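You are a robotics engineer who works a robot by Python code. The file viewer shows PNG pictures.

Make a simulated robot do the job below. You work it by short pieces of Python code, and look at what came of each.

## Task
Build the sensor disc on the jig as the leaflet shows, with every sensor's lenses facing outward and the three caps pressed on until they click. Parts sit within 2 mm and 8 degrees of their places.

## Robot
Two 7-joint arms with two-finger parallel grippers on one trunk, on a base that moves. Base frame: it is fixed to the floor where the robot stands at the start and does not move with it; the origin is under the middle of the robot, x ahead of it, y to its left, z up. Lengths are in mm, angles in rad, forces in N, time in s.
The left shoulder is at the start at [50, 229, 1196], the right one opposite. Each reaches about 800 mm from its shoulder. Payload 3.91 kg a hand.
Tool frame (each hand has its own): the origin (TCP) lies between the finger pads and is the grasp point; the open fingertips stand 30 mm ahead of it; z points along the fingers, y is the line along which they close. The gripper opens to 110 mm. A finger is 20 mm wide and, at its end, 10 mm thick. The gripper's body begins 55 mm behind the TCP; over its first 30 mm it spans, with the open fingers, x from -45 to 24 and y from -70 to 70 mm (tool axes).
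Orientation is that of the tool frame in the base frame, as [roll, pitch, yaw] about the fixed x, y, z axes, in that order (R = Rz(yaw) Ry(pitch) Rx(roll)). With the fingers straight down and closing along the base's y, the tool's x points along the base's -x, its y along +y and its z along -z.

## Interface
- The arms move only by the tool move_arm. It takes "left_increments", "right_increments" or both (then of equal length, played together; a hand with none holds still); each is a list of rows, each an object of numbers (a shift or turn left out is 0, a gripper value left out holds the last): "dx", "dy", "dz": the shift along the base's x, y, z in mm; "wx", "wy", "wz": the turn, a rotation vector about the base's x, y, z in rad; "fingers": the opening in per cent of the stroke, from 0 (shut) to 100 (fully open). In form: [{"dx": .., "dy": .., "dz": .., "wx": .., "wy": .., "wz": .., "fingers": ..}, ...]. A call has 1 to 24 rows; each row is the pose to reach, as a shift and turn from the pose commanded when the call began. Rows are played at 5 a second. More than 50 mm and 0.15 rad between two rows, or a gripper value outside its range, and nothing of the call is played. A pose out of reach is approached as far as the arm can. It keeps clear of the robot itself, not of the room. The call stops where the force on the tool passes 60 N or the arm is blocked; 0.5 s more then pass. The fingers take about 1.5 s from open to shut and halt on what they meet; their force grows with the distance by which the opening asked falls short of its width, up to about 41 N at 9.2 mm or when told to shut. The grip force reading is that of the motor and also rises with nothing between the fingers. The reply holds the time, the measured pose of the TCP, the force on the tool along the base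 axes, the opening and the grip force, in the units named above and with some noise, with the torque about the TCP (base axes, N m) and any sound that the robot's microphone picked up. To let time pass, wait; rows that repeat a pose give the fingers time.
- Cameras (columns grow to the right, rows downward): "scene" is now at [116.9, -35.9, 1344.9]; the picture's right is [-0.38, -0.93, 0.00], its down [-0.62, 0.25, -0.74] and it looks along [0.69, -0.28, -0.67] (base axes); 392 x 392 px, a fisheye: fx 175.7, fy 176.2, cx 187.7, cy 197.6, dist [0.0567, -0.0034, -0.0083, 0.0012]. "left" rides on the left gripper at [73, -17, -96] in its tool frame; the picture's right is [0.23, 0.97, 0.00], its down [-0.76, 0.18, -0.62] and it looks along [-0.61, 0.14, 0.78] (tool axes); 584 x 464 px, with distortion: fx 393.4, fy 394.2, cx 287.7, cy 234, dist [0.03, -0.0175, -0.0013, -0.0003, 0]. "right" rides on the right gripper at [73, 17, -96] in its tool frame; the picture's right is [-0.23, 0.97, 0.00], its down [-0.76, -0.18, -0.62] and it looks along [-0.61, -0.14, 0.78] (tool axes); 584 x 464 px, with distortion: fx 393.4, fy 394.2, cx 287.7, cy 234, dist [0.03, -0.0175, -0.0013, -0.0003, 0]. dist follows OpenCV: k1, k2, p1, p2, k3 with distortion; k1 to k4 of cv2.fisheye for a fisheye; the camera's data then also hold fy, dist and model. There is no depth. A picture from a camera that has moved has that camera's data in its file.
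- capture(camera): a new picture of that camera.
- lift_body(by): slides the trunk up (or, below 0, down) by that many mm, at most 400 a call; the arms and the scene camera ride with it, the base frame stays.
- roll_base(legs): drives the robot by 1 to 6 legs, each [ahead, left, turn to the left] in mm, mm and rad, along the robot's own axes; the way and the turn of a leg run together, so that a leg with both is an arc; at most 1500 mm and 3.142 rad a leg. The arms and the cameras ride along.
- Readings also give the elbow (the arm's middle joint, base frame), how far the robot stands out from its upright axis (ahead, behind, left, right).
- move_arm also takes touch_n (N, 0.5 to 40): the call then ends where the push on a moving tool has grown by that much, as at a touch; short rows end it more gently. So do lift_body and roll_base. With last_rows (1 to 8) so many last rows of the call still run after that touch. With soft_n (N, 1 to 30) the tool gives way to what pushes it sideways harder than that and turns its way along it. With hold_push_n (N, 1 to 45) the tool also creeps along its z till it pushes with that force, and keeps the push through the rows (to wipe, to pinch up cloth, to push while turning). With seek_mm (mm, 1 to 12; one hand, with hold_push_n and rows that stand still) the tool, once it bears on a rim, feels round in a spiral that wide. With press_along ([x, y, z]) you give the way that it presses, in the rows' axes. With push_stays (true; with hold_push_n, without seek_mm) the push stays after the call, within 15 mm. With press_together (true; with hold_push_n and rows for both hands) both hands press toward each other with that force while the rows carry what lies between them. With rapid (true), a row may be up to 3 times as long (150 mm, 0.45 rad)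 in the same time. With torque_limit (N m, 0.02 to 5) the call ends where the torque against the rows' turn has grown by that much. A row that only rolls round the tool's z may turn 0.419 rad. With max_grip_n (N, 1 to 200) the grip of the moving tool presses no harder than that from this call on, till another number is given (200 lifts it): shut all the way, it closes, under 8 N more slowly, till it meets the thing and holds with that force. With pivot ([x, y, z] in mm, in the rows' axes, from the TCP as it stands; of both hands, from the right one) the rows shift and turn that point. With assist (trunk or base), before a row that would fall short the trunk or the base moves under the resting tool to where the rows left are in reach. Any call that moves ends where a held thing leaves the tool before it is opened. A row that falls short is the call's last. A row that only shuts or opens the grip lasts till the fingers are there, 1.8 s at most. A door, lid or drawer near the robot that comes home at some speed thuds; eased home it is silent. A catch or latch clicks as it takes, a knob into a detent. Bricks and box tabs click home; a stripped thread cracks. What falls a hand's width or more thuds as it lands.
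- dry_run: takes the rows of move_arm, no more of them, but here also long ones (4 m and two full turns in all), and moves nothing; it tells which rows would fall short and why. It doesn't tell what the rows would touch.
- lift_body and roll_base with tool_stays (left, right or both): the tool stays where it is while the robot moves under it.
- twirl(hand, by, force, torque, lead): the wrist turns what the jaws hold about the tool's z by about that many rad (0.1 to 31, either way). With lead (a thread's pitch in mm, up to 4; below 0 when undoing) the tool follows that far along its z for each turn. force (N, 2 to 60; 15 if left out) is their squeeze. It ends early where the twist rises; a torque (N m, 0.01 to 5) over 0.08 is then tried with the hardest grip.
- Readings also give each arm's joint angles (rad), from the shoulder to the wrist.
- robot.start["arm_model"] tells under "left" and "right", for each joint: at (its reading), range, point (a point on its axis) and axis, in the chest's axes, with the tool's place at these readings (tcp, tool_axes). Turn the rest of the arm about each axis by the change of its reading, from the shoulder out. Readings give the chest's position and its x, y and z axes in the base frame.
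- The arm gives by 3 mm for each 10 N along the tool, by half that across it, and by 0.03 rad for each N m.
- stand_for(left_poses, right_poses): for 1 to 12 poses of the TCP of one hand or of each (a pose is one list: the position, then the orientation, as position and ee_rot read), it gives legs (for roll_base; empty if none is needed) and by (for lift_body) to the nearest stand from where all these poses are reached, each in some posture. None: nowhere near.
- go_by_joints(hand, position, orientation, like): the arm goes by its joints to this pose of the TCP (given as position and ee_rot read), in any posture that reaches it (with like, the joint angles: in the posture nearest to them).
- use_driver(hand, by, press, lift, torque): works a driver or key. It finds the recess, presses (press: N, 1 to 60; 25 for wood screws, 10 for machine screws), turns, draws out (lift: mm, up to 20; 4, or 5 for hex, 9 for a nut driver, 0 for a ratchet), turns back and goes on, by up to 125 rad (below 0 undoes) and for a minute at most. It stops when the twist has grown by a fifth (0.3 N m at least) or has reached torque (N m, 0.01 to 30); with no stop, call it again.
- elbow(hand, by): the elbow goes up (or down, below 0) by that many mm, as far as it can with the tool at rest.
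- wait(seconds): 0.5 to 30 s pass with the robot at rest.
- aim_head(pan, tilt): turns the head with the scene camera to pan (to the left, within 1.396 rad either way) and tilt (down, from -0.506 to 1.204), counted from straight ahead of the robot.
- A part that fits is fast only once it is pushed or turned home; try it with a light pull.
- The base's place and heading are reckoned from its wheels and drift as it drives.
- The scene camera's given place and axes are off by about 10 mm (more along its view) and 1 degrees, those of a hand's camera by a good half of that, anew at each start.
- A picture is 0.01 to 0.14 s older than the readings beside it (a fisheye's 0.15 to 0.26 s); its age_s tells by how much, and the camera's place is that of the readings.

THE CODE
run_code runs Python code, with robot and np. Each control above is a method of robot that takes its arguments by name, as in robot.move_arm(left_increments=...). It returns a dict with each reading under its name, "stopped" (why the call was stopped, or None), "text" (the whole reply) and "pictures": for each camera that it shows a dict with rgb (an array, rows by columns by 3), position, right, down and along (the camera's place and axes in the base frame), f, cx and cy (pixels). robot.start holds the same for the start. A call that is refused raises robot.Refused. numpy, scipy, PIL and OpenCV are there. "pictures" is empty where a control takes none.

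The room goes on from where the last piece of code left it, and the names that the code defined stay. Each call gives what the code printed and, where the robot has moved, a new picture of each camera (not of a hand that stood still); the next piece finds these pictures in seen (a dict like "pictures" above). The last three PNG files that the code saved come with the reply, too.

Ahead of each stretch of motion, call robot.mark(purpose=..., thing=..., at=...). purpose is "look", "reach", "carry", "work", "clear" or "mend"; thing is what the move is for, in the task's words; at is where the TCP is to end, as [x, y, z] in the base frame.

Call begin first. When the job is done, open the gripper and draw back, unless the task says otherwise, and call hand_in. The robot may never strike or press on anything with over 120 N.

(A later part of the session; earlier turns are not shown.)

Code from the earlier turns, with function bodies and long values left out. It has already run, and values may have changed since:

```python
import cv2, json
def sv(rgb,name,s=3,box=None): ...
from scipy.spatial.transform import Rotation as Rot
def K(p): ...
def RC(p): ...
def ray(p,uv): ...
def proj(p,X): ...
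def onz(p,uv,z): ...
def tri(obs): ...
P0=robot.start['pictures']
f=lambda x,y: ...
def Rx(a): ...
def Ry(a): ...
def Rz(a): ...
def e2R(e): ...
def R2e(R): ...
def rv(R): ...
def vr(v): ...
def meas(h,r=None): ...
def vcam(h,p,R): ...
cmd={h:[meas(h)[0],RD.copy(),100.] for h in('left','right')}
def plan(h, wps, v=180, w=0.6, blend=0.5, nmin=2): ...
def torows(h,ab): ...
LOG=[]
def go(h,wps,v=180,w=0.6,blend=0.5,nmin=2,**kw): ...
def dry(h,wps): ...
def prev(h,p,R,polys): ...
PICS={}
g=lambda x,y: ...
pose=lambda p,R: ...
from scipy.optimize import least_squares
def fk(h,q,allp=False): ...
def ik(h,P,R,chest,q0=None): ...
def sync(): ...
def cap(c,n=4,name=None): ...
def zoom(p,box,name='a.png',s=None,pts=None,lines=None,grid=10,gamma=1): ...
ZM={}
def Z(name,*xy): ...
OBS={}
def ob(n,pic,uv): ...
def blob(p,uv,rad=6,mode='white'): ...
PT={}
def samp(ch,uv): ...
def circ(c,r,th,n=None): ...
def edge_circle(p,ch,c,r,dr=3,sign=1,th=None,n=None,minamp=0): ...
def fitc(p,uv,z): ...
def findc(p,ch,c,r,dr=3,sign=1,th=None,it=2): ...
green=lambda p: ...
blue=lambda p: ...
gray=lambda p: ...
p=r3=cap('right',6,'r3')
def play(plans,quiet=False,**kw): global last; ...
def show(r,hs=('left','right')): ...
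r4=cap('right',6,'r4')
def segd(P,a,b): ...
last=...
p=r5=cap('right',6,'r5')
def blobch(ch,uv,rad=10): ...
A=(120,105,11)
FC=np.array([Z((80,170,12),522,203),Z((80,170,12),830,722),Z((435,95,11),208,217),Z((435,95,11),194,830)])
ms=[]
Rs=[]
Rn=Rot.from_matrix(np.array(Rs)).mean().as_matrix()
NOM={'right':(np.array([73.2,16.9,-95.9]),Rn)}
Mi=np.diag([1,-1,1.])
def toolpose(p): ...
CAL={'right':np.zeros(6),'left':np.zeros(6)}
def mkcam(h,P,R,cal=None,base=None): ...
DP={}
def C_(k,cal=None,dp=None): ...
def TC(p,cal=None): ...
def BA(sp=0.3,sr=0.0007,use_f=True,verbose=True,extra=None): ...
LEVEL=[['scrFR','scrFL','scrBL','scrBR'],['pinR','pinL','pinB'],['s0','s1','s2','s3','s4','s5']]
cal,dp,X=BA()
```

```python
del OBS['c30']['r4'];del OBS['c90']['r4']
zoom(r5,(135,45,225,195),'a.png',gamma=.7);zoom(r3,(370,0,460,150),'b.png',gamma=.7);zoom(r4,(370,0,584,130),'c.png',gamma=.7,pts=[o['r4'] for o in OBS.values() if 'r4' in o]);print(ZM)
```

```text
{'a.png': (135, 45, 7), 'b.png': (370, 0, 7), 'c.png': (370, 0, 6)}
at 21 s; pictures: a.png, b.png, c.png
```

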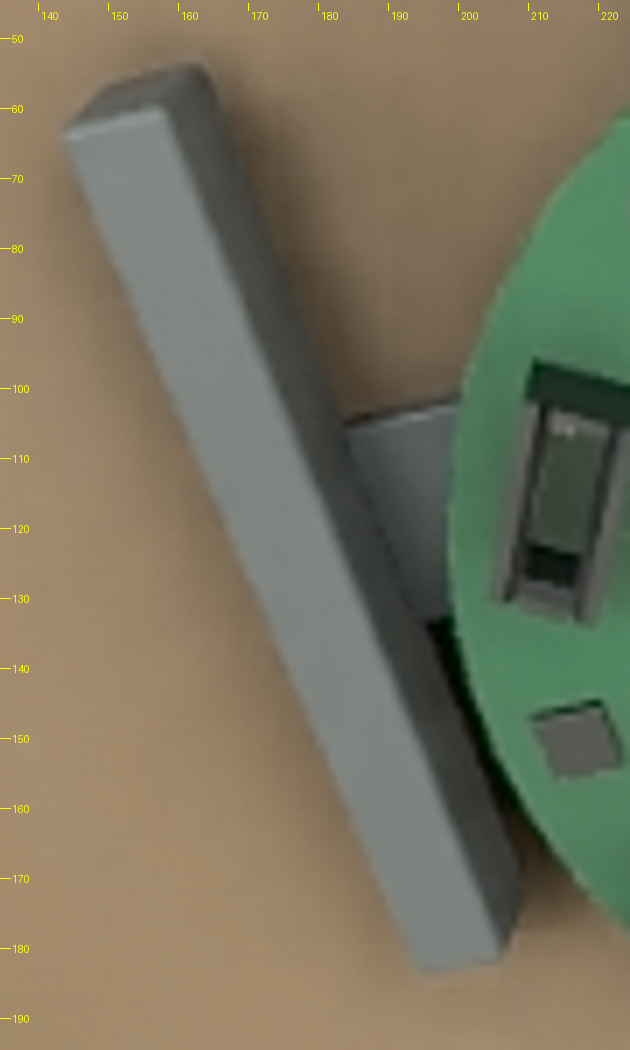

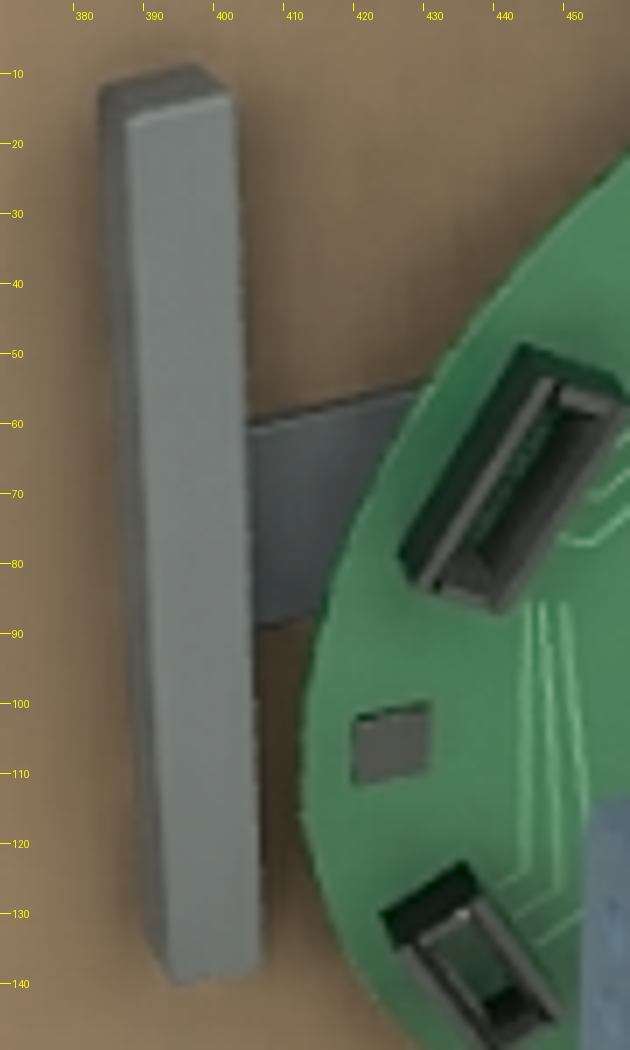

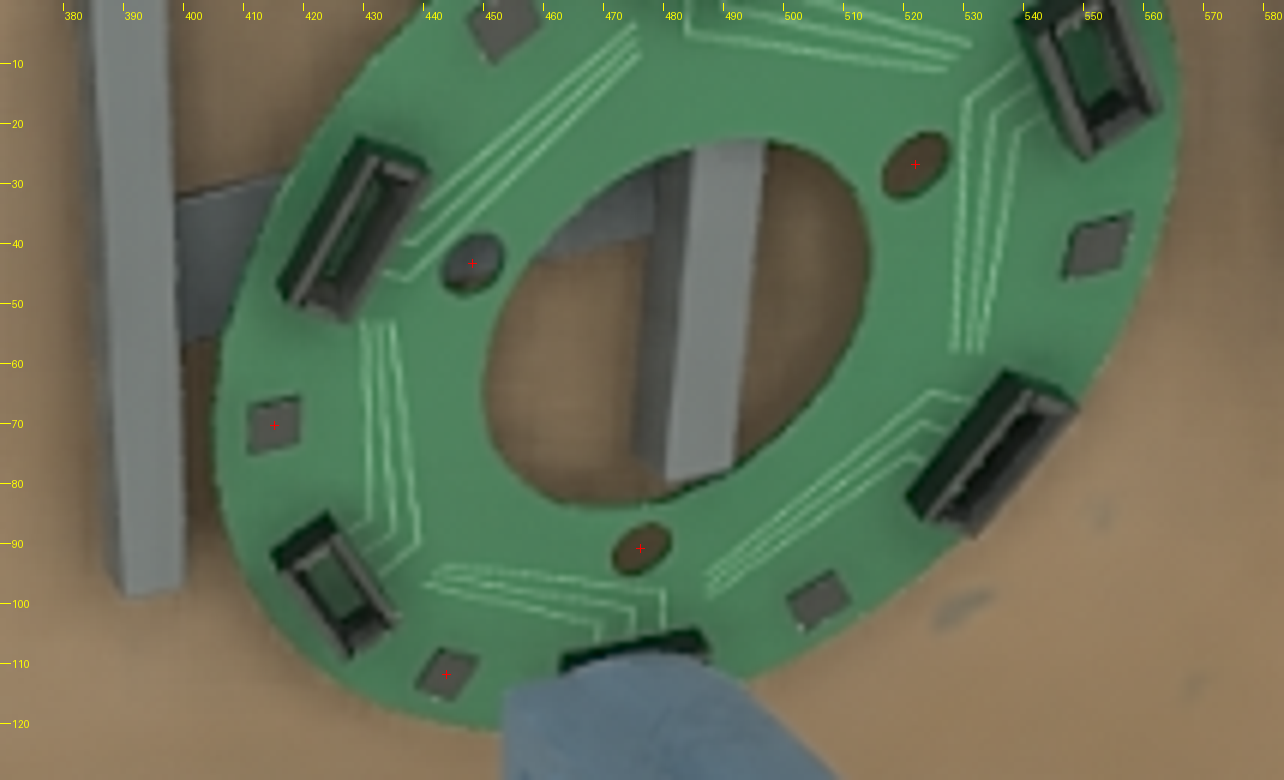

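```python
A,B,C=ZM['a.png'],ZM['b.png'],ZM['c.png']
for n,a,b in[('rl1',(62,135),(127,120)),('rl2',(163,108),(232,92)),('rl3',(420,974),(172,984)),('rl4',(503,960),(262,967)),('rlb',(200,62),(198,63))]: ob(n,'r5',Z(A,*a));ob(n,'r3',Z(B,*b))
ob('c30','r4',blobch(-green(r4),Z(C,818,600),8));ob('c90','r4',blobch(-green(r4),Z(C,1097,246),8));ob('c30','r3',blobch(-green(r3),(536,140),9))
ob('spot','r4',Z(C,958,609));ob('spot','r5',Z((150,20,4),923,651))
cal,dp,X=BA();CAL['right']=cal;DP.update(dp);PT=X
for n in X: print(n,X[n])
c5=C_('r5');c4=C_('r4');c3=C_('r3')
def onplane(p,uv,c,n):
    d=np.atleast_2d(ray(p,uv));o=p['position'];return o+d*(((c-o)@n)/(d@n))[:,None]
def fit_board(cams,holes,c,tilt,yaw,dims=None,z_known=False):
    x=np.r_[c,tilt,yaw,50,20.3,27] if dims is None else np.r_[c,tilt,yaw,dims]
    for it in range(3):
        E=[(p,edge_circle(p,green(p),x[:3],x[6],3 if it==0 else 1.5,1,n=x[3:5],minamp=1.0),edge_circle(p,green(p),x[:3],x[7],3 if it==0 else 1.5,-1,n=x[3:5],minamp=1.0)) for p in cams]
        def res(x):
            R=vr([x[3],x[4],0])@vr([0,0,x[5]]);o=[]
            for p,eo,ei in E:
                for e,rr in((eo,x[6]),(ei,x[7])):
                    if len(e): o.append(np.linalg.norm(onplane(p,e,x[:3]-0.6*R[:,2],R[:,2])-x[:3],axis=1)-rr)
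            for p,uv,a in holes:
                o.append(3*((onplane(p,uv,x[:3]-0.6*R[:,2],R[:,2])[0]-x[:3])@R-[x[8]*np.cos(np.radians(a)),x[8]*np.sin(np.radians(a)),0])[:2])
            if dims is not None: o.append(100*(x[6:]-dims))
            return np.concatenate(o)
        s=least_squares(res,x,loss='cauchy',f_scale=0.3,x_scale=[1,1,1,.02,.02,.02,1,1,1]);x=s.x
    return x,np.median(np.abs(s.fun))
holes=[(C_(k),uv,a) for n,a in(('hB',0),('hL',120),('hR',240)) for k,uv in OBS[n].items()]
xb,e=fit_board([c3,c4,c5],holes,[600.9,-370.8,868.5],[0,0.167],0);print(xb[:3],np.degrees(xb[3:6]),xb[6:],e)
print('blue edge',onz(c5,[(426,70),(435,115),(450,138),(431,35)],873))
pins=np.array([X[n] for n in('pinB','pinL','pinR')]);JC=pins.mean(0);print(JC,np.linalg.norm(pins-JC,axis=1),np.degrees(np.arctan2(*(pins-JC)[:,1::-1].T)))
for k in('r2','r3','r4'):
    c=C_(k)
    for z in (877,881): print(k,z,findc(c,blue(c),[*JC[:2],z],60,4)[:3],findc(c,c['rgb'][...,2],[*JC[:2],z+3],55.5,2,th=np.arange(100,260,3.))[:3])
```

```text
cost 15.950079385845918 n 61 cal [-7.23 -1.42  8.28] [-0.46  0.47  0.07] sd [0.41 0.3  0.32] [0.11 0.18 0.08] fw 9.754574379353203
  r1 [0.01 0.06 0.07] [ 0.16 -0.05  0.2 ]
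  r2 [ 0.18 -0.12 -0.28] [-0.08 -0.07 -0.11]
  r3 [0.15 0.07 0.41] [ 0.14 -0.25  0.15]
  r4 [-0.4   0.02  0.05] [-0.13  0.29 -0.26]
  r5 [-0.   -0.02 -0.21] [ 0.02  0.12 -0.06]
scrFR [ 536.22 -654.71  871.86]
pinR [ 591.41 -611.4   916.13]
pinB [ 632.02 -588.77  916.06]
pinL [ 592.28 -564.73  916.12]
post [ 604.77 -588.    902.56]
cBR [ 682.86 -668.55  869.11]
scrBL [ 673.48 -521.28  871.88]
rackL [ 552.84 -722.97  867.95]
s0 [ 553.49 -739.42  883.65]
s1 [ 552.98 -770.34  883.64]
hR [ 586.92 -393.85  870.8 ]
hL [ 587.58 -347.3   872.17]
hB [ 626.91 -371.03  864.89]
c210 [ 562.1  -392.76  876.  ]
c90 [ 601.44 -325.88  871.48]
c30 [ 639.29 -348.7   864.35]
c330 [ 638.58 -393.46  862.93]
c270 [ 599.98 -415.52  868.82]
scrFL [ 538.54 -519.26  871.87]
rl1 [ 549.1  -433.57  871.26]
rl2 [ 549.1  -426.27  871.16]
rl3 [ 615.71 -434.6   870.89]
rl4 [ 615.61 -427.21  871.63]
rlb [ 548.84 -426.29  860.44]
spot [ 647.3  -328.56  858.81]
[ 600.53 -370.75  869.92] [ 2.05  9.56 -0.69] [51.8  20.95 26.86] 0.07469115905844426
blue edge [[ 582.22 -304.04  873.  ]
 [ 605.54 -299.96  873.  ]
 [ 620.12 -292.33  873.  ]
 [ 567.46 -301.63  873.  ]]
[ 605.24 -588.3   916.1 ] [26.79 26.9  26.92] [  -1.    118.81 -120.9 ]
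r2 877 (array([ 606.31, -588.  ,  877.  ]), np.float64(60.52485583285319), 0.083424343246282) (array([ 606.82, -588.05,  880.  ]), np.float64(55.598796433261064), 0.10345692626977154)
r2 881 (array([ 604.41, -587.95,  881.  ]), np.float64(59.54046032304094), 0.07983259492922201) (array([ 604.89, -587.99,  884.  ]), np.float64(54.678447458536844), 0.10366381025317395)
r3 877 (array([ 606.25, -589.37,  877.  ]), np.float64(60.360320441487694), 0.07274731789547673) (array([ 607.22, -590.21,  880.  ]), np.float64(55.96911397986249), 0.0650808415050328)
r3 881 (array([ 604.3 , -587.23,  881.  ]), np.float64(59.23759165015399), 0.0710908012262692) (array([ 605.24, -588.01,  884.  ]), np.float64(54.916839623497935), 0.06621723514942346)
r4 877 (array([ 605.95, -588.91,  877.  ]), np.float64(60.13425284781903), 0.10127953234439602) (array([ 606.79, -589.63,  880.  ]), np.float64(55.55720447285484), 0.1230946311927461)
r4 881 (array([ 604.45, -587.48,  881.  ]), np.float64(59.29161284169392), 0.0976959836725193) (array([ 605.36, -588.18,  884.  ]), np.float64(54.826420289313695), 0.1125123446382652)
at 21 s; pictures: none, as the robot has not moved
```

```python
def unit(v): v=np.array(v,float);return v/np.linalg.norm(v)
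Rb=vr([xb[3],xb[4],0])@vr([0,0,xb[5]]);nb=Rb[:,2]
ya=np.array([np.cos(np.radians(46)),np.sin(np.radians(46)),0]);ya[2]=-(ya[:2]@nb[:2])/nb[2];ya=unit(ya)
up=unit(np.array([0,0,1.])-ya*ya[2]);za=-unit(0.62*up+0.38*nb);Rg=np.c_[np.cross(ya,za),ya,za]
Pg=xb[:3]+za*(3.5-30);print(Pg,R2e(Rg))
robot.mark(purpose='reach',thing='green board',at=[float(x) for x in Pg])
r=go('right',[(Pg-za*40,Rg),(Pg-za*20,Rg)],v=100)
cap('right',6,'r6');c6=C_('r6');print(c6['tp'],cmd['right'][0],rv(c6['tR']@Rg.T)*1000)
th=np.radians(np.arange(0,361,5.))
zoom(c6,(110,0,480,290),'a.png',lines=[proj(c6,circ(xb[:3],xb[6],th,xb[3:5]))],pts=proj(c6,[PT[n] for n in('hB','hL','hR')]))
```

```text
[ 603.25 -370.03  896.27] [-3.05 -0.05  2.37]
right t 23.1 p [605.6, -369.1, 918.3] e [-3.05, -0.056, 2.373] F [0.5, 0.2, -0.2] T [-0.01, 0.01, 0.02] w 110.1 g 0.0 
   q [1.513, 0.188, -1.782, 1.548, -1.525, 1.398, -1.025] chest [190.5, -379.1, 1196.9]
   right joints allow a turn about the tool's z of : [4.014, -1.92]
[ 606.47 -371.84  917.86] [ 605.3  -369.49  916.16] [-0.71  1.9   5.31]
at 23 s; pictures: scene, right, a.png
```

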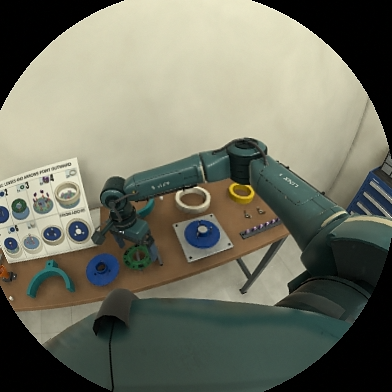

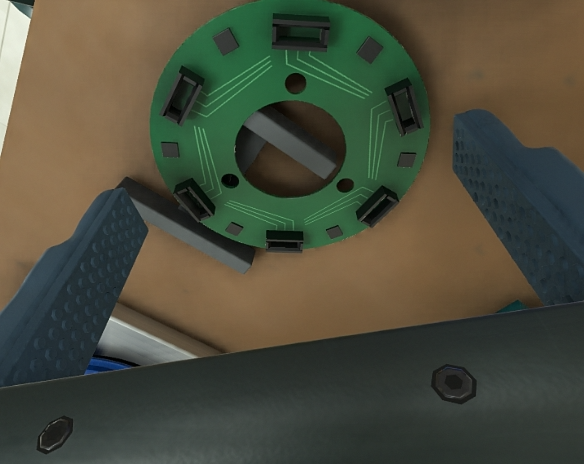

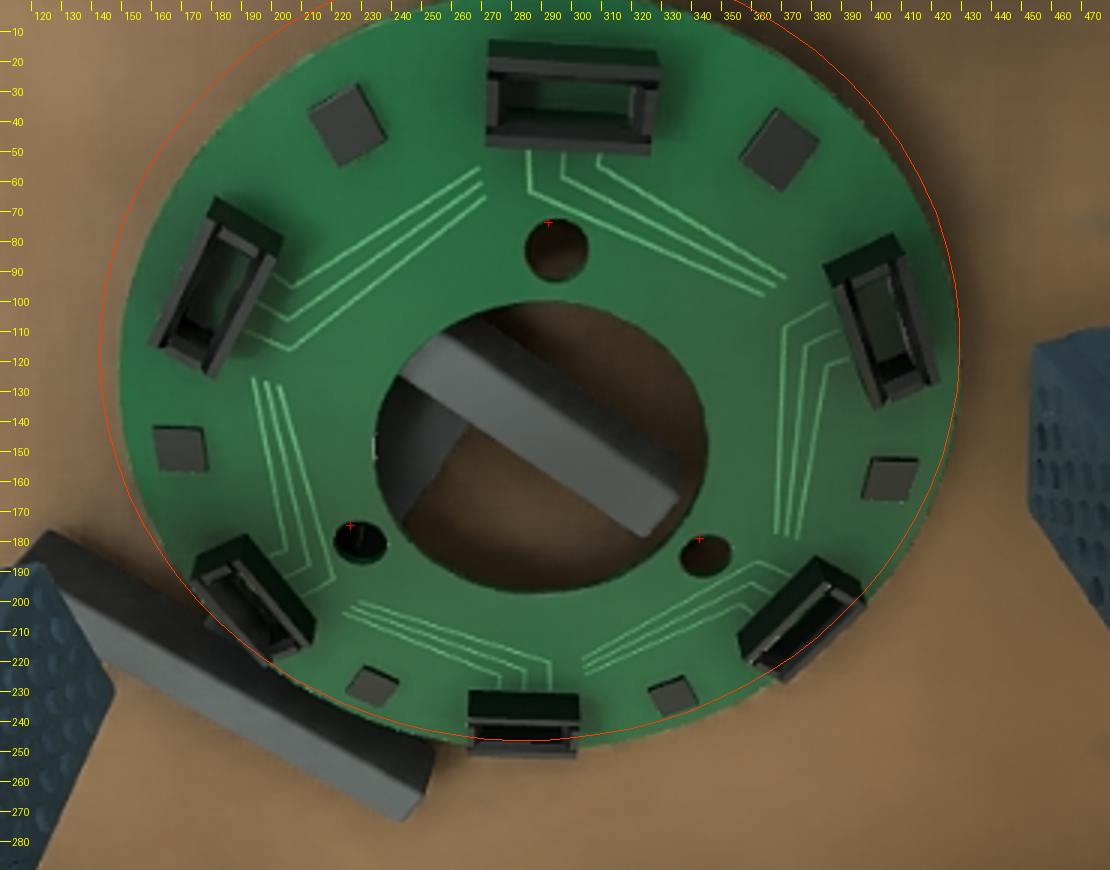

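```python
def tp(p,h='right'):
    p=dict(p);p['cam']=h;P,R=toolpose(p);return P,rv(R@cmd[h][1].T)*1000
print(tp(seen['right']),seen['right']['age_s'])
for i in range(3):
    q=robot.capture(camera='right')['pictures']['right'];print(tp(q),q['age_s'],blobch(-green(q),(295,83),16))
print(tp(PICS['r6']),PICS['r6']['sd'],blobch(-green(c6),(295,83),16))
for n,uv in dict(hL=(295,83),hR=(230,180),hB=(345,185)).items(): ob(n,'r6',blobch(-green(c6),uv,16))
holes=[(c6,OBS[n]['r6'],a) for n,a in(('hB',0),('hL',120),('hR',240))]
xb6,e=fit_board([c6],holes,xb[:3]+[2,-1,0],xb[3:5],xb[5],dims=xb[6:]);print(xb6[:3],np.degrees(xb6[3:6]),xb6[6:],e)
print('board in tool',c6['tR'].T@(xb6[:3]-c6['tp']))
print(fk('right',last['right_joint angles'])[0]+last['chest position'])
for r in LOG[2:]: print(r['right_position'],fk('right',r['right_joint angles'])[0]+r['chest position']-r['right_position'],r['robot x, y, heading'],r['chest axes'])
```

```text
(array([ 606.47, -371.84,  917.86]), array([-0.71,  1.9 ,  5.31])) 0.039
(array([ 606.47, -371.84,  917.86]), array([-0.71,  1.9 ,  5.31])) 0.039 [295.05  82.86]
(array([ 606.47, -371.84,  917.86]), array([-0.71,  1.9 ,  5.31])) 0.039 [295.05  82.85]
(array([ 606.47, -371.84,  917.86]), array([-0.71,  1.9 ,  5.31])) 0.039 [295.03  82.85]
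(array([ 606.47, -371.84,  917.86]), array([-0.71,  1.9 ,  5.31])) [0. 0. 0.] [295.04  82.85]
[ 602.97 -372.78  868.84] [ 2.1   9.33 -0.77] [51.8  20.95 26.86] 0.06985341925387978
board in tool [-0.86  1.45 49.12]
[ 605.35 -369.82  918.72]
[556.3, -599.9, 1035.0] [-0.25 -0.   -0.26] [188.2, -378.3, -0.002] [[1.0, -0.0003, 0.0], [0.0003, 1.0, -0.0001], [0.0, 0.0001, 1.0]]
[567.5, -490.2, 1003.3] [0.77 0.4  1.01] [188.2, -378.4, -0.002] [[1.0, -0.0003, 0.0003], [0.0003, 1.0, 0.0], [-0.0003, 0.0, 1.0]]
[565.5, -501.9, 1074.8] [-0.32 -0.73  0.01] [188.2, -378.3, -0.002] [[1.0, -0.0002, -0.0001], [0.0002, 1.0, -0.0001], [0.0001, 0.0001, 1.0]]
[581.1, -371.6, 981.1] [ 0.05  1.36 -0.32] [188.2, -378.3, -0.002] [[1.0, -0.0003, 0.0], [0.0003, 1.0, 0.0], [0.0, 0.0, 1.0]]
[605.6, -369.1, 918.3] [-0.25 -0.72  0.42] [188.2, -378.3, -0.002] [[1.0, -0.0002, 0.0], [0.0002, 1.0, 0.0], [0.0, 0.0, 1.0]]
at 23 s; pictures: none, as the robot has not moved
```

```python
r=robot.wait(seconds=0.5);last=r;show(r,['right'])
q=robot.capture(camera='right')['pictures']['right'];print(tp(q),q['age_s'],blobch(-green(q),(295,83),16))
print(fk('right',last['right_joint angles'])[0]+last['chest position'],rv(meas('right')[1]@Rg.T)*1000)
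```

```text
right t 23.6 p [605.6, -369.2, 918.0] e [-3.048, -0.056, 2.376] F [-0.4, 0.2, 0.1] T [-0.01, 0.0, 0.0] w 110.1 g 0.1 
   q [1.513, 0.188, -1.782, 1.55, -1.525, 1.396, -1.025] chest [190.5, -379.1, 1196.9]
   left_mean force : [0.25, 0.26, 0.26]
   right_mean force : [0.03, 0.01, -0.13]
(array([ 606.39, -371.96,  917.64]), array([-0.18,  1.29,  6.23])) 0.05 [295.2   82.85]
[ 604.79 -369.28  918.73] [-0.97  2.7   7.49]
at 24 s; pictures: scene
```

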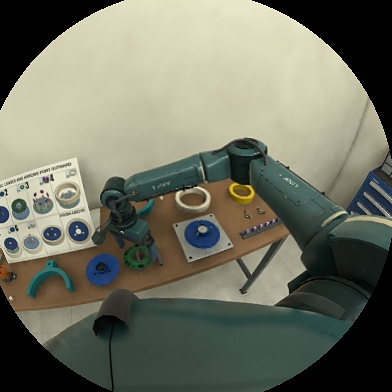

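```python
def line(h,p1,R1=None,step=2.0,fingers=None,p0=None,R0=None):
    p0=cmd[h][0] if p0 is None else p0;R0=cmd[h][1] if R0 is None else R0;R1=R0 if R1 is None else R1
    n=max(1,int(np.ceil(np.linalg.norm(p1-p0)/step)));w=rv(R1@R0.T)
    return [(p0+(p1-p0)*(i/n),vr(w*i/n)@R0,cmd[h][2] if fingers is None else fingers) for i in range(1,n+1)]
p0=cmd['right'][0]
pa=p0+Rg@np.array([-0.86,1.45,10]);pb=p0+Rg@np.array([-0.86,1.45,22.6])
r=play({'right':line('right',pa,step=4)+line('right',pb,step=2,p0=pa)},touch_n=2.5)
cap('right',6,'r7');c7=C_('r7');print(tp(PICS['r7']),cmd['right'][0])
def board_in(c,x0):
    R=vr([x0[3],x0[4],0])@vr([0,0,x0[5]])
    holes=[(c,blobch(-green(c),proj(c,x0[:3]+R@[x0[8]*np.cos(np.radians(a)),x0[8]*np.sin(np.radians(a)),0]),19),a) for a in(0,120,240)]
    x,e=fit_board([c],holes,x0[:3],x0[3:5],x0[5],dims=xb[6:]);print('board',x[:3],np.degrees(x[3:6]),round(e,3),'in tool',c['tR'].T@(x[:3]-c['tp']));return x
xb7=board_in(c7,xb6)
```

```text
right t 26.3 p [606.0, -370.8, 896.1] e [-3.049, -0.057, 2.373] F [-0.1, 0.3, 1.0] T [0.0, -0.01, 0.02] w 110.1 g 0.1 
   q [1.477, 0.185, -1.806, 1.532, -1.557, 1.365, -1.03] chest [190.5, -379.1, 1196.9]
STOP stopped in row 10 (right hand): the force on the tool changed by as much as was asked; the commanded pose now lies on the row's line, as far along as the tool got
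   right joints allow a turn about the tool's z of : [4.014, -1.92]
   stopped in row 10 (right hand) : the force on the tool changed by as much as was asked; the commanded pose now lies on the row's line, as far along as the tool got
(array([ 604.95, -371.59,  895.88]), array([-0.94, -2.13,  1.78])) [ 606.  -370.8  896.1]
board [ 602.17 -371.32  868.48] [ 2.03  9.32 -0.7 ] 0.078 in tool [ 0.69  0.79 27.52]
at 26 s; pictures: scene, right
```

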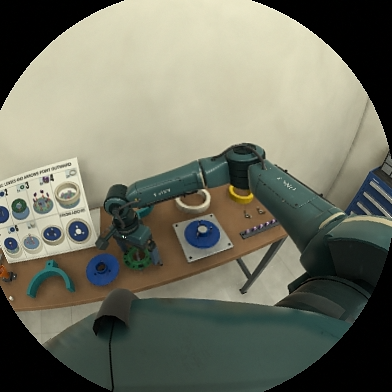

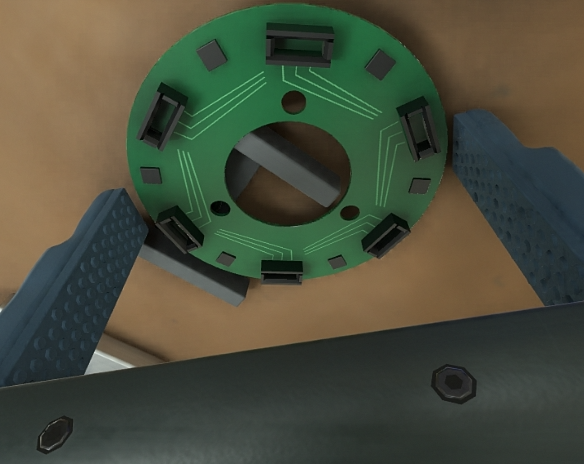

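```python
def grip(h,f,n=None,**kw):
    if n: kw['max_grip_n']=n
    return play({h:[(cmd[h][0],cmd[h][1],f)]},**kw)
Rb7=vr([xb7[3],xb7[4],0])@vr([0,0,xb7[5]])
for sy in(-1,1):
    for y in(55,65):
        for x in(-10,10): print(sy*y,x,Rb@Rb7.T@(c7['tp']+c7['tR']@[x,sy*y,30]-xb7[:3])+xb[:3])
r=grip('right',85,20)
cap('right',6,'r8');c8=C_('r8');xb8=board_in(c8,xb7)
```

```text
-55 -10 [ 569.64 -418.43  872.1 ]
-55 10 [ 555.26 -404.58  873.26]
-65 -10 [ 562.77 -425.64  873.04]
-65 10 [ 548.39 -411.79  874.2 ]
55 -10 [ 645.18 -339.15  861.73]
55 10 [ 630.8  -325.29  862.89]
65 -10 [ 652.05 -331.94  860.78]
65 10 [ 637.67 -318.09  861.94]
right t 27.2 p [604.0, -369.8, 895.6] e [-3.05, -0.056, 2.37] F [-0.2, 0.7, 0.3] T [-0.01, -0.03, -0.02] w 102.2 g 19.5 
   q [1.477, 0.183, -1.806, 1.532, -1.559, 1.365, -1.023] chest [190.5, -379.1, 1196.9]
   left_mean force : [-0.2, -0.08, -0.11]
   right_mean force : [0.17, 0.19, 0.22]
   right joints allow a turn about the tool's z of : [4.014, -1.92]
board [ 601.57 -371.93  868.46] [ 2.27  9.26 -0.93] 0.071 in tool [-0.82 -0.65 27.71]
at 27 s; pictures: scene, right
```

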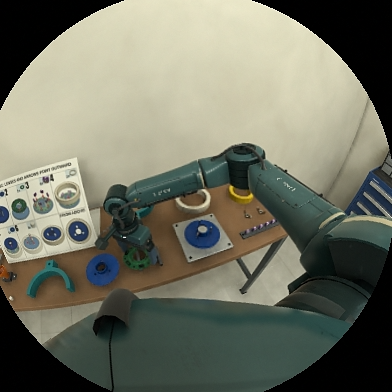

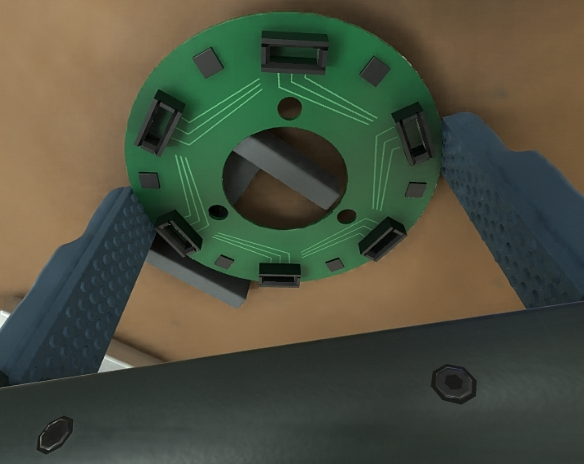

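```python
bR=lambda x:vr([x[3],x[4],0])@vr([0,0,x[5]])
bt=c8['tR'].T@(xb8[:3]-c8['tp']);Rbt=c8['tR'].T@bR(xb8)
Rt=Rz(-1)@Rbt.T;Pt=np.array([605.2,-588.3,927])-Rt@bt;print(Pt,R2e(Rt))
robot.mark(purpose='carry',thing='green board',at=[float(Pt[0]),float(Pt[1]),915])
p0=cmd['right'][0]
r=go('right',[(p0+[0,0,22],None),(p0+[0,-25,62],Rt),(Pt+[0,60,12],Rt),(Pt,Rt)],v=110)
cap('right',6,'r9');c9=C_('r9');print(tp(PICS['r9']))
def held_guess(c,bt,Rbt):
    R=c['tR']@Rbt;n=R[:,2];t=np.array([-n[1],n[0]]);y=rv(vr([*t,0]).T@R)[2]
    return np.r_[c['tp']+c['tR']@bt,t,y,xb[6:]]
xb9=board_in(c9,held_guess(c9,bt,Rbt))
zoom(c9,(100,0,480,300),'a.png',pts=proj(c9,[PT[n] for n in('pinB','pinL','pinR','post','scrFL','scrFR','scrBL')]))
```

```text
[ 603.46 -585.4   954.52] [-3.13  0.09  2.37]
right t 30.3 p [601.8, -584.3, 955.1] e [-3.137, 0.092, 2.362] F [-0.9, 0.4, -0.5] T [-0.03, 0.01, -0.04] w 102.2 g 19.1 
   q [1.674, 0.862, -1.869, 2.026, -1.691, 1.382, -1.187] chest [190.6, -379.0, 1196.9]
   right joints allow a turn about the tool's z of : [4.189, -1.745]
(array([ 603.13, -585.33,  954.29]), array([ 0.22, -2.67, -3.54]))
board [ 604.99 -588.25  926.67] [-0.01 -0.21 -1.06] 0.075 in tool [-0.87 -0.63 27.81]
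at 30 s; pictures: scene, right, a.png
```

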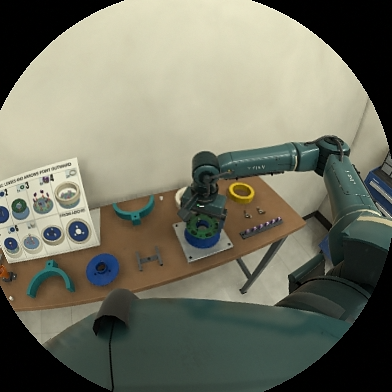

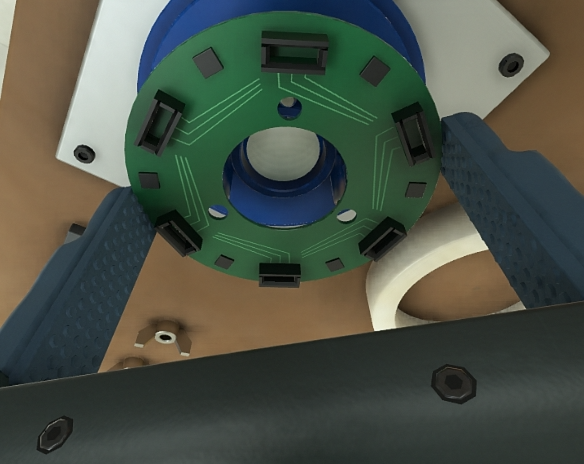

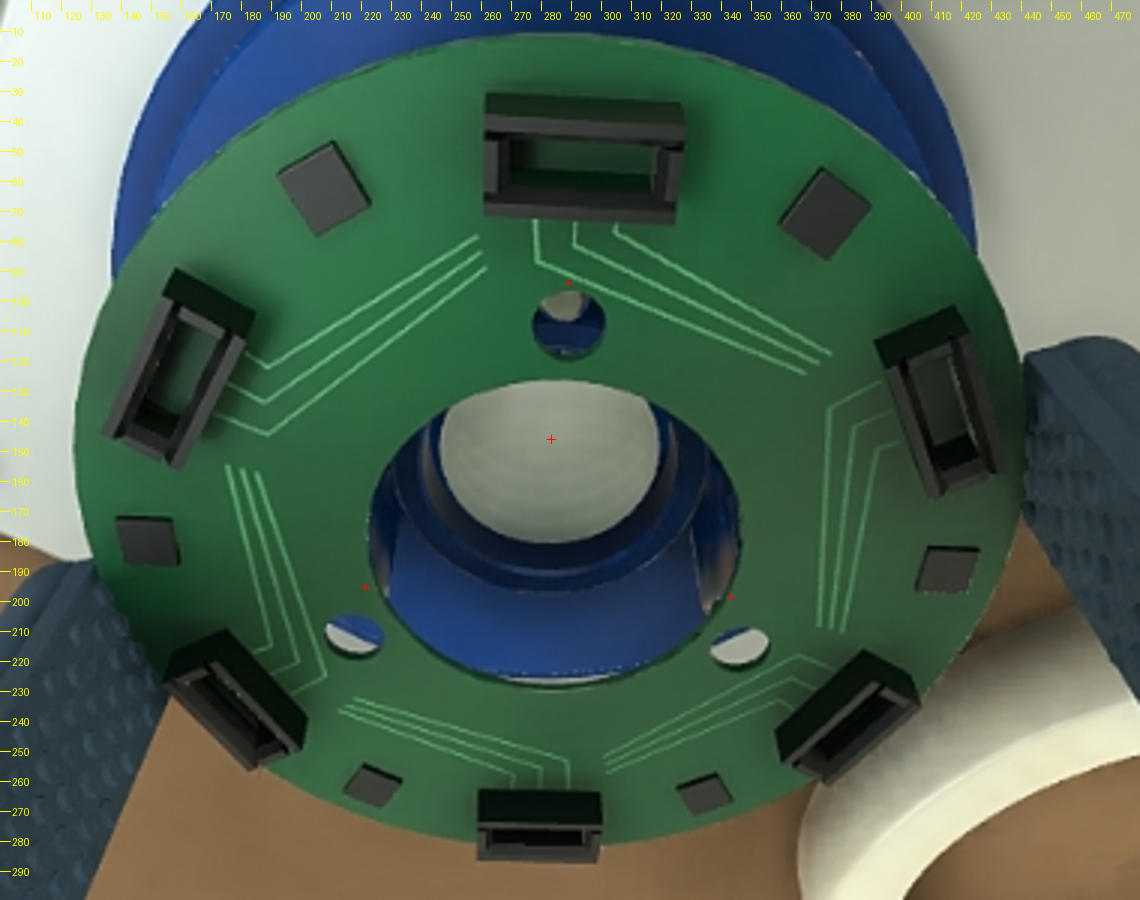

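```python
c2=C_('r2');PT['scrBR']=onz(c2,OBS['scrBR']['r2'],871.87)
def fit3(cams,chf,c,r,dr=2,sign=1,th=None):
    x=np.r_[c,r]
    for it in range(2):
        E=[(p,edge_circle(p,chf(p),x[:3],x[3],dr,sign,th,minamp=0.5)) for p in cams]
        s=least_squares(lambda x:np.concatenate([np.linalg.norm(onz(p,e,x[2])-x[:3],axis=1)-x[3] for p,e in E if len(e)>1]),x,loss='cauchy',f_scale=0.2);x=s.x
    return x,np.median(np.abs(s.fun))
cs=[C_(k) for k in('r1','r2','r3','r4')]
FL,e=fit3(cs,blue,[605.2,-588.3,879.3],60);print('flange',FL,e)
PO,e=fit3(cs,gray,PT['post'],14.2);print('post',PO,e)
JP={n:PT[n].copy() for n in('scrFR','scrFL','scrBL','scrBR')};print(JP)
def locate(k,pts=None,circles=(),manual=(),sp=2.0,sr=0.0015,verbose=True):
    DP.pop(k,None);dp=np.zeros(6);c=C_(k);O=list(manual)
    for n in pts or []:
        uv=proj(c,JP[n]);rad=int(7.0*393/((JP[n]-c['position'])@c['along']))
        O.append((JP[n],blob(c,uv,rad+2,'dark')))
    for it in range(3):
        c=C_(k,None,dp)
        E=[(x,edge_circle(c,chf(c),x[:3],x[3],3 if it==0 else 1.2,sg,th,minamp=0.4)) for x,chf,sg,th in circles]
        def res(dp):
            c=C_(k,None,dp);o=[dp[:3]/sp,dp[3:]/sr]
            for X,uv in O: o.append((proj(c,X)-uv)/0.4)
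            for x,e in E:
                if len(e)>2: o.append((np.linalg.norm(onz(c,e,x[2])-x[:3],axis=1)-x[3])/0.35)
            return np.concatenate(o)
        s=least_squares(res,dp,loss='soft_l1' if it==0 else 'cauchy',f_scale=1.5,x_scale=[1,1,1,.003,.003,.003]);dp=s.x
    DP[k]=dp;c=C_(k)
    if verbose: print('locate',k,dp[:3],dp[3:]*1000,'px res',[list(np.round(proj(c,X)-uv,1)) for X,uv in O],'circ',[(len(e),round(float(np.median(np.abs(np.linalg.norm(onz(c,e,x[2])-x[:3],axis=1)-x[3]))),2)) for x,e in E if len(e)>2])
    return c
np.set_printoptions(legacy='1.25')
c9=locate('r9',['scrFR','scrBL'],[(FL,blue,1,np.r_[45:90:3,150:195:3]),(PO,gray,1,np.r_[190:410:6])])
xb9=board_in(c9,held_guess(c9,bt,Rbt));print(JC)
print('hole r',findc(c9,-green(c9),xb9[:3]+bR(xb9)@[-13.43,23.26,0],3.4,1)[:3]);print('pin r',findc(c2,gray(c2),PT['pinL'],2,1.2)[:3])
```

```text
flange [ 605.03 -588.02  879.58   59.7 ] 0.11389728695128554
post [ 605.19 -588.09  902.68   14.18] 0.10325870990791941
{'scrFR': array([ 536.22, -654.71,  871.86]), 'scrFL': array([ 538.54, -519.26,  871.87]), 'scrBL': array([ 673.48, -521.28,  871.88]), 'scrBR': array([ 671.16, -656.71,  871.87])}
locate r9 [-0.28  1.88  0.6 ] [-0.37  5.61 -0.04] px res [[-0.2, -0.1], [-0.1, -0.2]] circ [(22, 0.06), (37, 0.06)]
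board [ 604.55 -586.39  927.27] [-0.03  0.11 -1.06] 0.075 in tool [-0.87 -0.63 27.81]
[ 605.24 -588.3   916.1 ]
hole r (array([ 591.49, -562.76,  927.28]), 3.5238016571828297, 0.027251460315999454)
pin r (array([ 592.67, -564.6 ,  916.12]), 2.1253149633803274, 0.08203110542079584)
at 30 s; pictures: none, as the robot has not moved
```

```python
JC=np.array([605.15,-588.15,916.1])
r=play({'right':line('right',cmd['right'][0]+[0.6,-1.75,-7.5],step=3)},touch_n=4)
cap('right',6,'r10');c=locate('r10',['scrFR','scrBL'],[(FL,blue,1,np.r_[60:90:3,150:180:3]),(PO,gray,1,np.r_[190:410:6])])
x=board_in(c,held_guess(c,bt,Rbt))
zoom(c,(190,80,380,240),'a.png',pts=proj(c,[PT[n] for n in('pinB','pinL','pinR')]))
```

```text
right t 31.2 p [602.9, -586.1, 947.1] e [-3.135, 0.089, 2.36] F [-0.6, 0.8, 0.2] T [-0.02, 0.01, -0.02] w 102.2 g 18.4 
   q [1.658, 0.864, -1.876, 2.019, -1.709, 1.37, -1.189] chest [190.5, -379.2, 1196.9]
   right joints allow a turn about the tool's z of : [4.189, -1.745]
locate r10 [-1.28  2.92  0.78] [-0.5   5.24  0.34] px res [[-0.1, -0.0], [-0.2, -0.2]] circ [(12, 0.04), (37, 0.04)]
board [ 604.5  -588.24  919.2 ] [-0.1   0.16 -0.98] 0.084 in tool [-0.85 -0.62 27.79]
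at 31 s; pictures: scene, right, a.png
```

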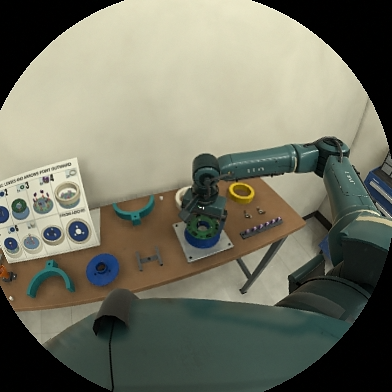

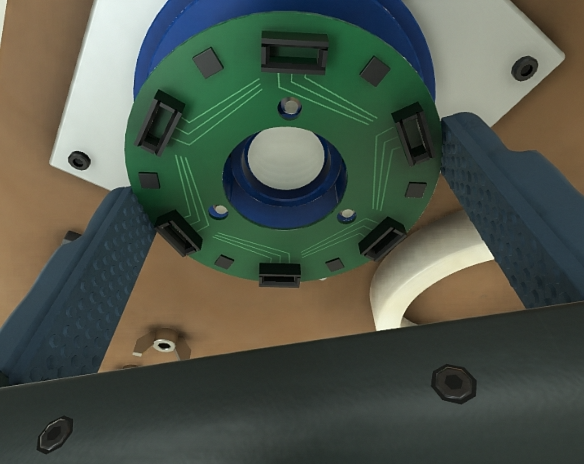

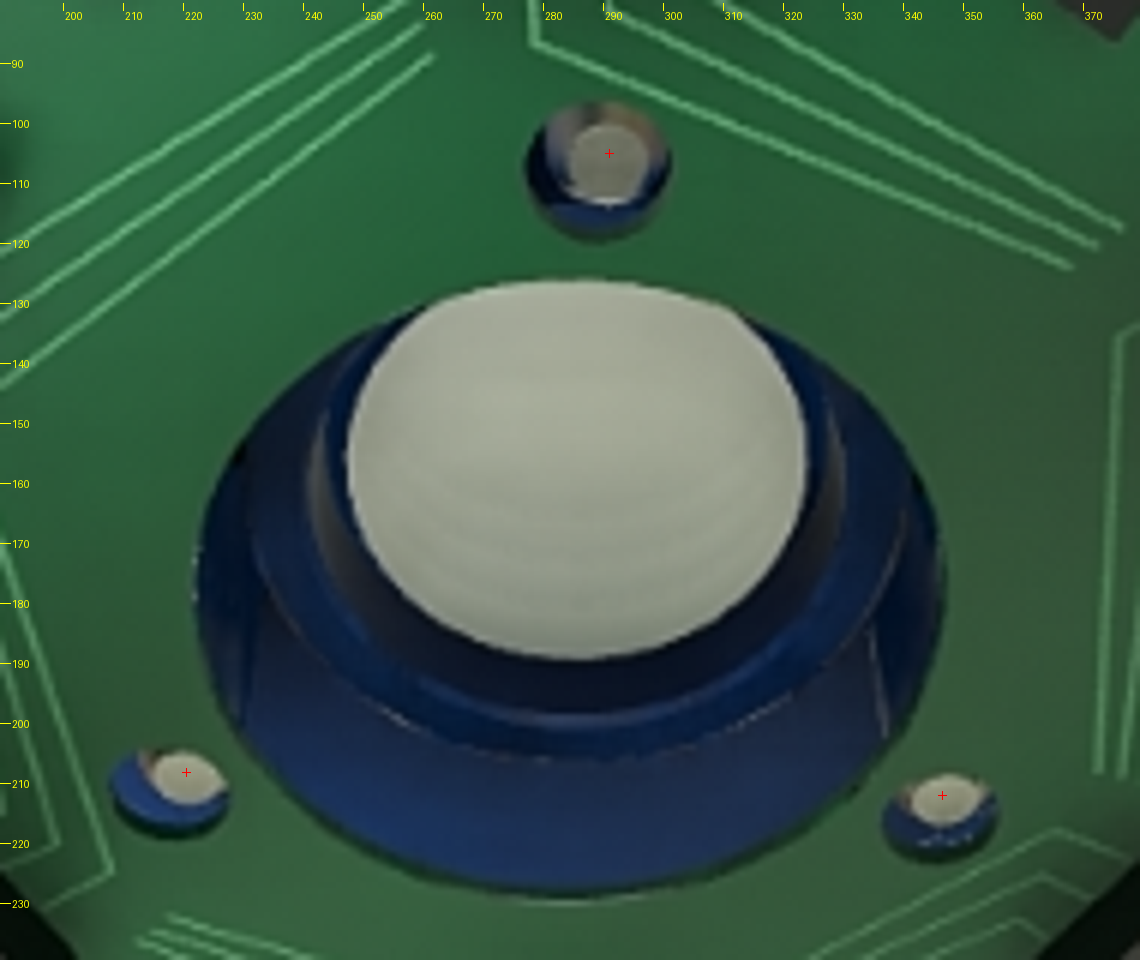

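```python
def path(h,segs):
    out=[];p=cmd[h][0];R=cmd[h][1]
    for s in segs:
        R1=s[2] if len(s)>2 and s[2] is not None else R
        out+=line(h,np.array(s[0],float),R1,step=s[1],p0=p,R0=R,fingers=s[3] if len(s)>3 else (out[-1][2] if out else None));p=np.array(s[0],float);R=R1
    return out
p0=cmd['right'][0]
r=play({'right':path('right',[(p0+[0.6,0,-1.5],2),(p0+[0.6,0,-6],2),(p0+[0.6,0,-29],3.5),(p0+[0.6,0,-35],1.2)])},touch_n=5)
cap('right',6,'r11');c=locate('r11',['scrFR','scrBL'],[(PO,gray,1,np.r_[0:360:6])])
x=board_in(c,held_guess(c,bt,Rbt))
```

```text
right t 34.8 p [604.0, -586.2, 917.0] e [-3.141, 0.091, 2.362] F [-1.1, 0.0, 0.0] T [-0.01, -0.04, 0.04] w 102.2 g 18.5 
   q [1.593, 0.852, -1.902, 1.997, -1.777, 1.314, -1.176] chest [190.5, -379.1, 1196.9]
STOP stopped in row 15 (right hand): the force on the tool changed by as much as was asked; the commanded pose now lies on the row's line, as far along as the tool got
   right joints allow a turn about the tool's z of : [4.189, -1.745]
   stopped in row 15 (right hand) : the force on the tool changed by as much as was asked; the commanded pose now lies on the row's line, as far along as the tool got
locate r11 [-1.27  2.26 -0.64] [-7.22  0.52  0.06] px res [[0.0, -0.3], [-0.4, -0.3]] circ [(60, 0.06)]
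board [ 604.65 -587.63  888.99] [  0.15  -0.08 349.74] 0.063 in tool [-0.78 -0.74 28.08]
at 35 s; pictures: scene, right
```

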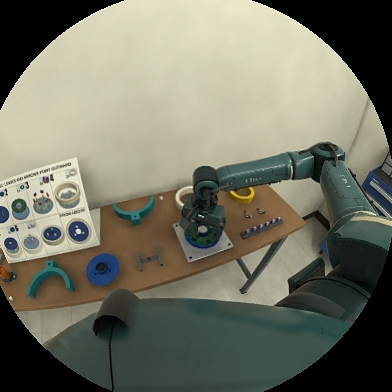

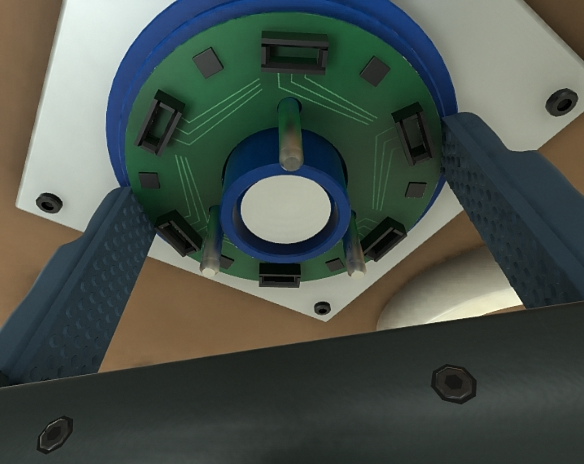

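```python
robot.mark(purpose='clear',thing='green board',at=[604,-586,975])
r=grip('right',100)
cap('right',6,'r12');c=locate('r12',['scrFR','scrBL','scrBR'],[(PO,gray,1,np.r_[0:360:6]),(FL,blue,1,np.r_[70:100:3,170:200:3])])
def fit_ring(c,x0,r,chf,th=None):
    x=np.array(x0,float)
    for it in range(2):
        e=edge_circle(c,chf(c),x[:3],r,2,1,th,n=x[3:5],minamp=0.6)
        s=least_squares(lambda x:np.linalg.norm(onplane(c,e,x[:3],vr([x[3],x[4],0])[:,2])-x[:3],axis=1)-r,x,loss='cauchy',f_scale=0.2,x_scale=[1,1,1,.02,.02]);x=s.x
    return x,np.median(np.abs(s.fun))
gb=lambda p:p['rgb'][...,1].astype(float)-p['rgb'][...,2]
for k in('r11','r12'):
    c=C_(k)
    for z in(886,887,888,889): print(k,z,findc(c,gb(c),[*JC[:2],z],51.8,2,1,np.r_[70:200:3,250:380:3])[:3])
zoom(c,(90,0,480,330),'a.png',gamma=.8)
```

```text
right t 35.3 p [604.0, -586.2, 916.9] e [-3.141, 0.091, 2.362] F [-0.4, -0.2, 0.3] T [-0.04, 0.01, 0.0] w 110.0 g 0.1 
   q [1.593, 0.852, -1.902, 1.997, -1.777, 1.314, -1.176] chest [190.5, -379.1, 1196.9]
   left_mean force : [0.06, 0.08, 0.12]
   right_mean force : [-0.03, -0.17, 0.4]
   right joints allow a turn about the tool's z of : [4.189, -1.745]
locate r12 [-1.2   2.36 -0.65] [-5.88  0.54 -0.31] px res [[-0.1, -0.0], [-0.8, -0.4], [-0.8, -0.1]] circ [(60, 0.06), (18, 0.15)]
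r11 886 (array([ 605.97, -589.3 ,  886.  ]), 53.21205147631174, 0.059873273003105965)
r11 887 (array([ 605.56, -588.69,  887.  ]), 52.72667504647011, 0.05974296952425462)
r11 888 (array([ 605.16, -588.08,  888.  ]), 52.25270718671525, 0.0629062203766324)
r11 889 (array([ 604.76, -587.47,  889.  ]), 51.77296646000143, 0.06320924503354064)
r12 886 (array([ 605.6 , -588.67,  886.  ]), 52.67685353573576, 0.0343082718958172)
r12 887 (array([ 605.21, -588.06,  887.  ]), 52.20624917275033, 0.03489575694575109)
r12 888 (array([ 604.82, -587.46,  888.  ]), 51.735028793146064, 0.03478626813803487)
r12 889 (array([ 604.42, -586.86,  889.  ]), 51.26009681407614, 0.0343279161704686)
at 35 s; pictures: scene, right, a.png
```

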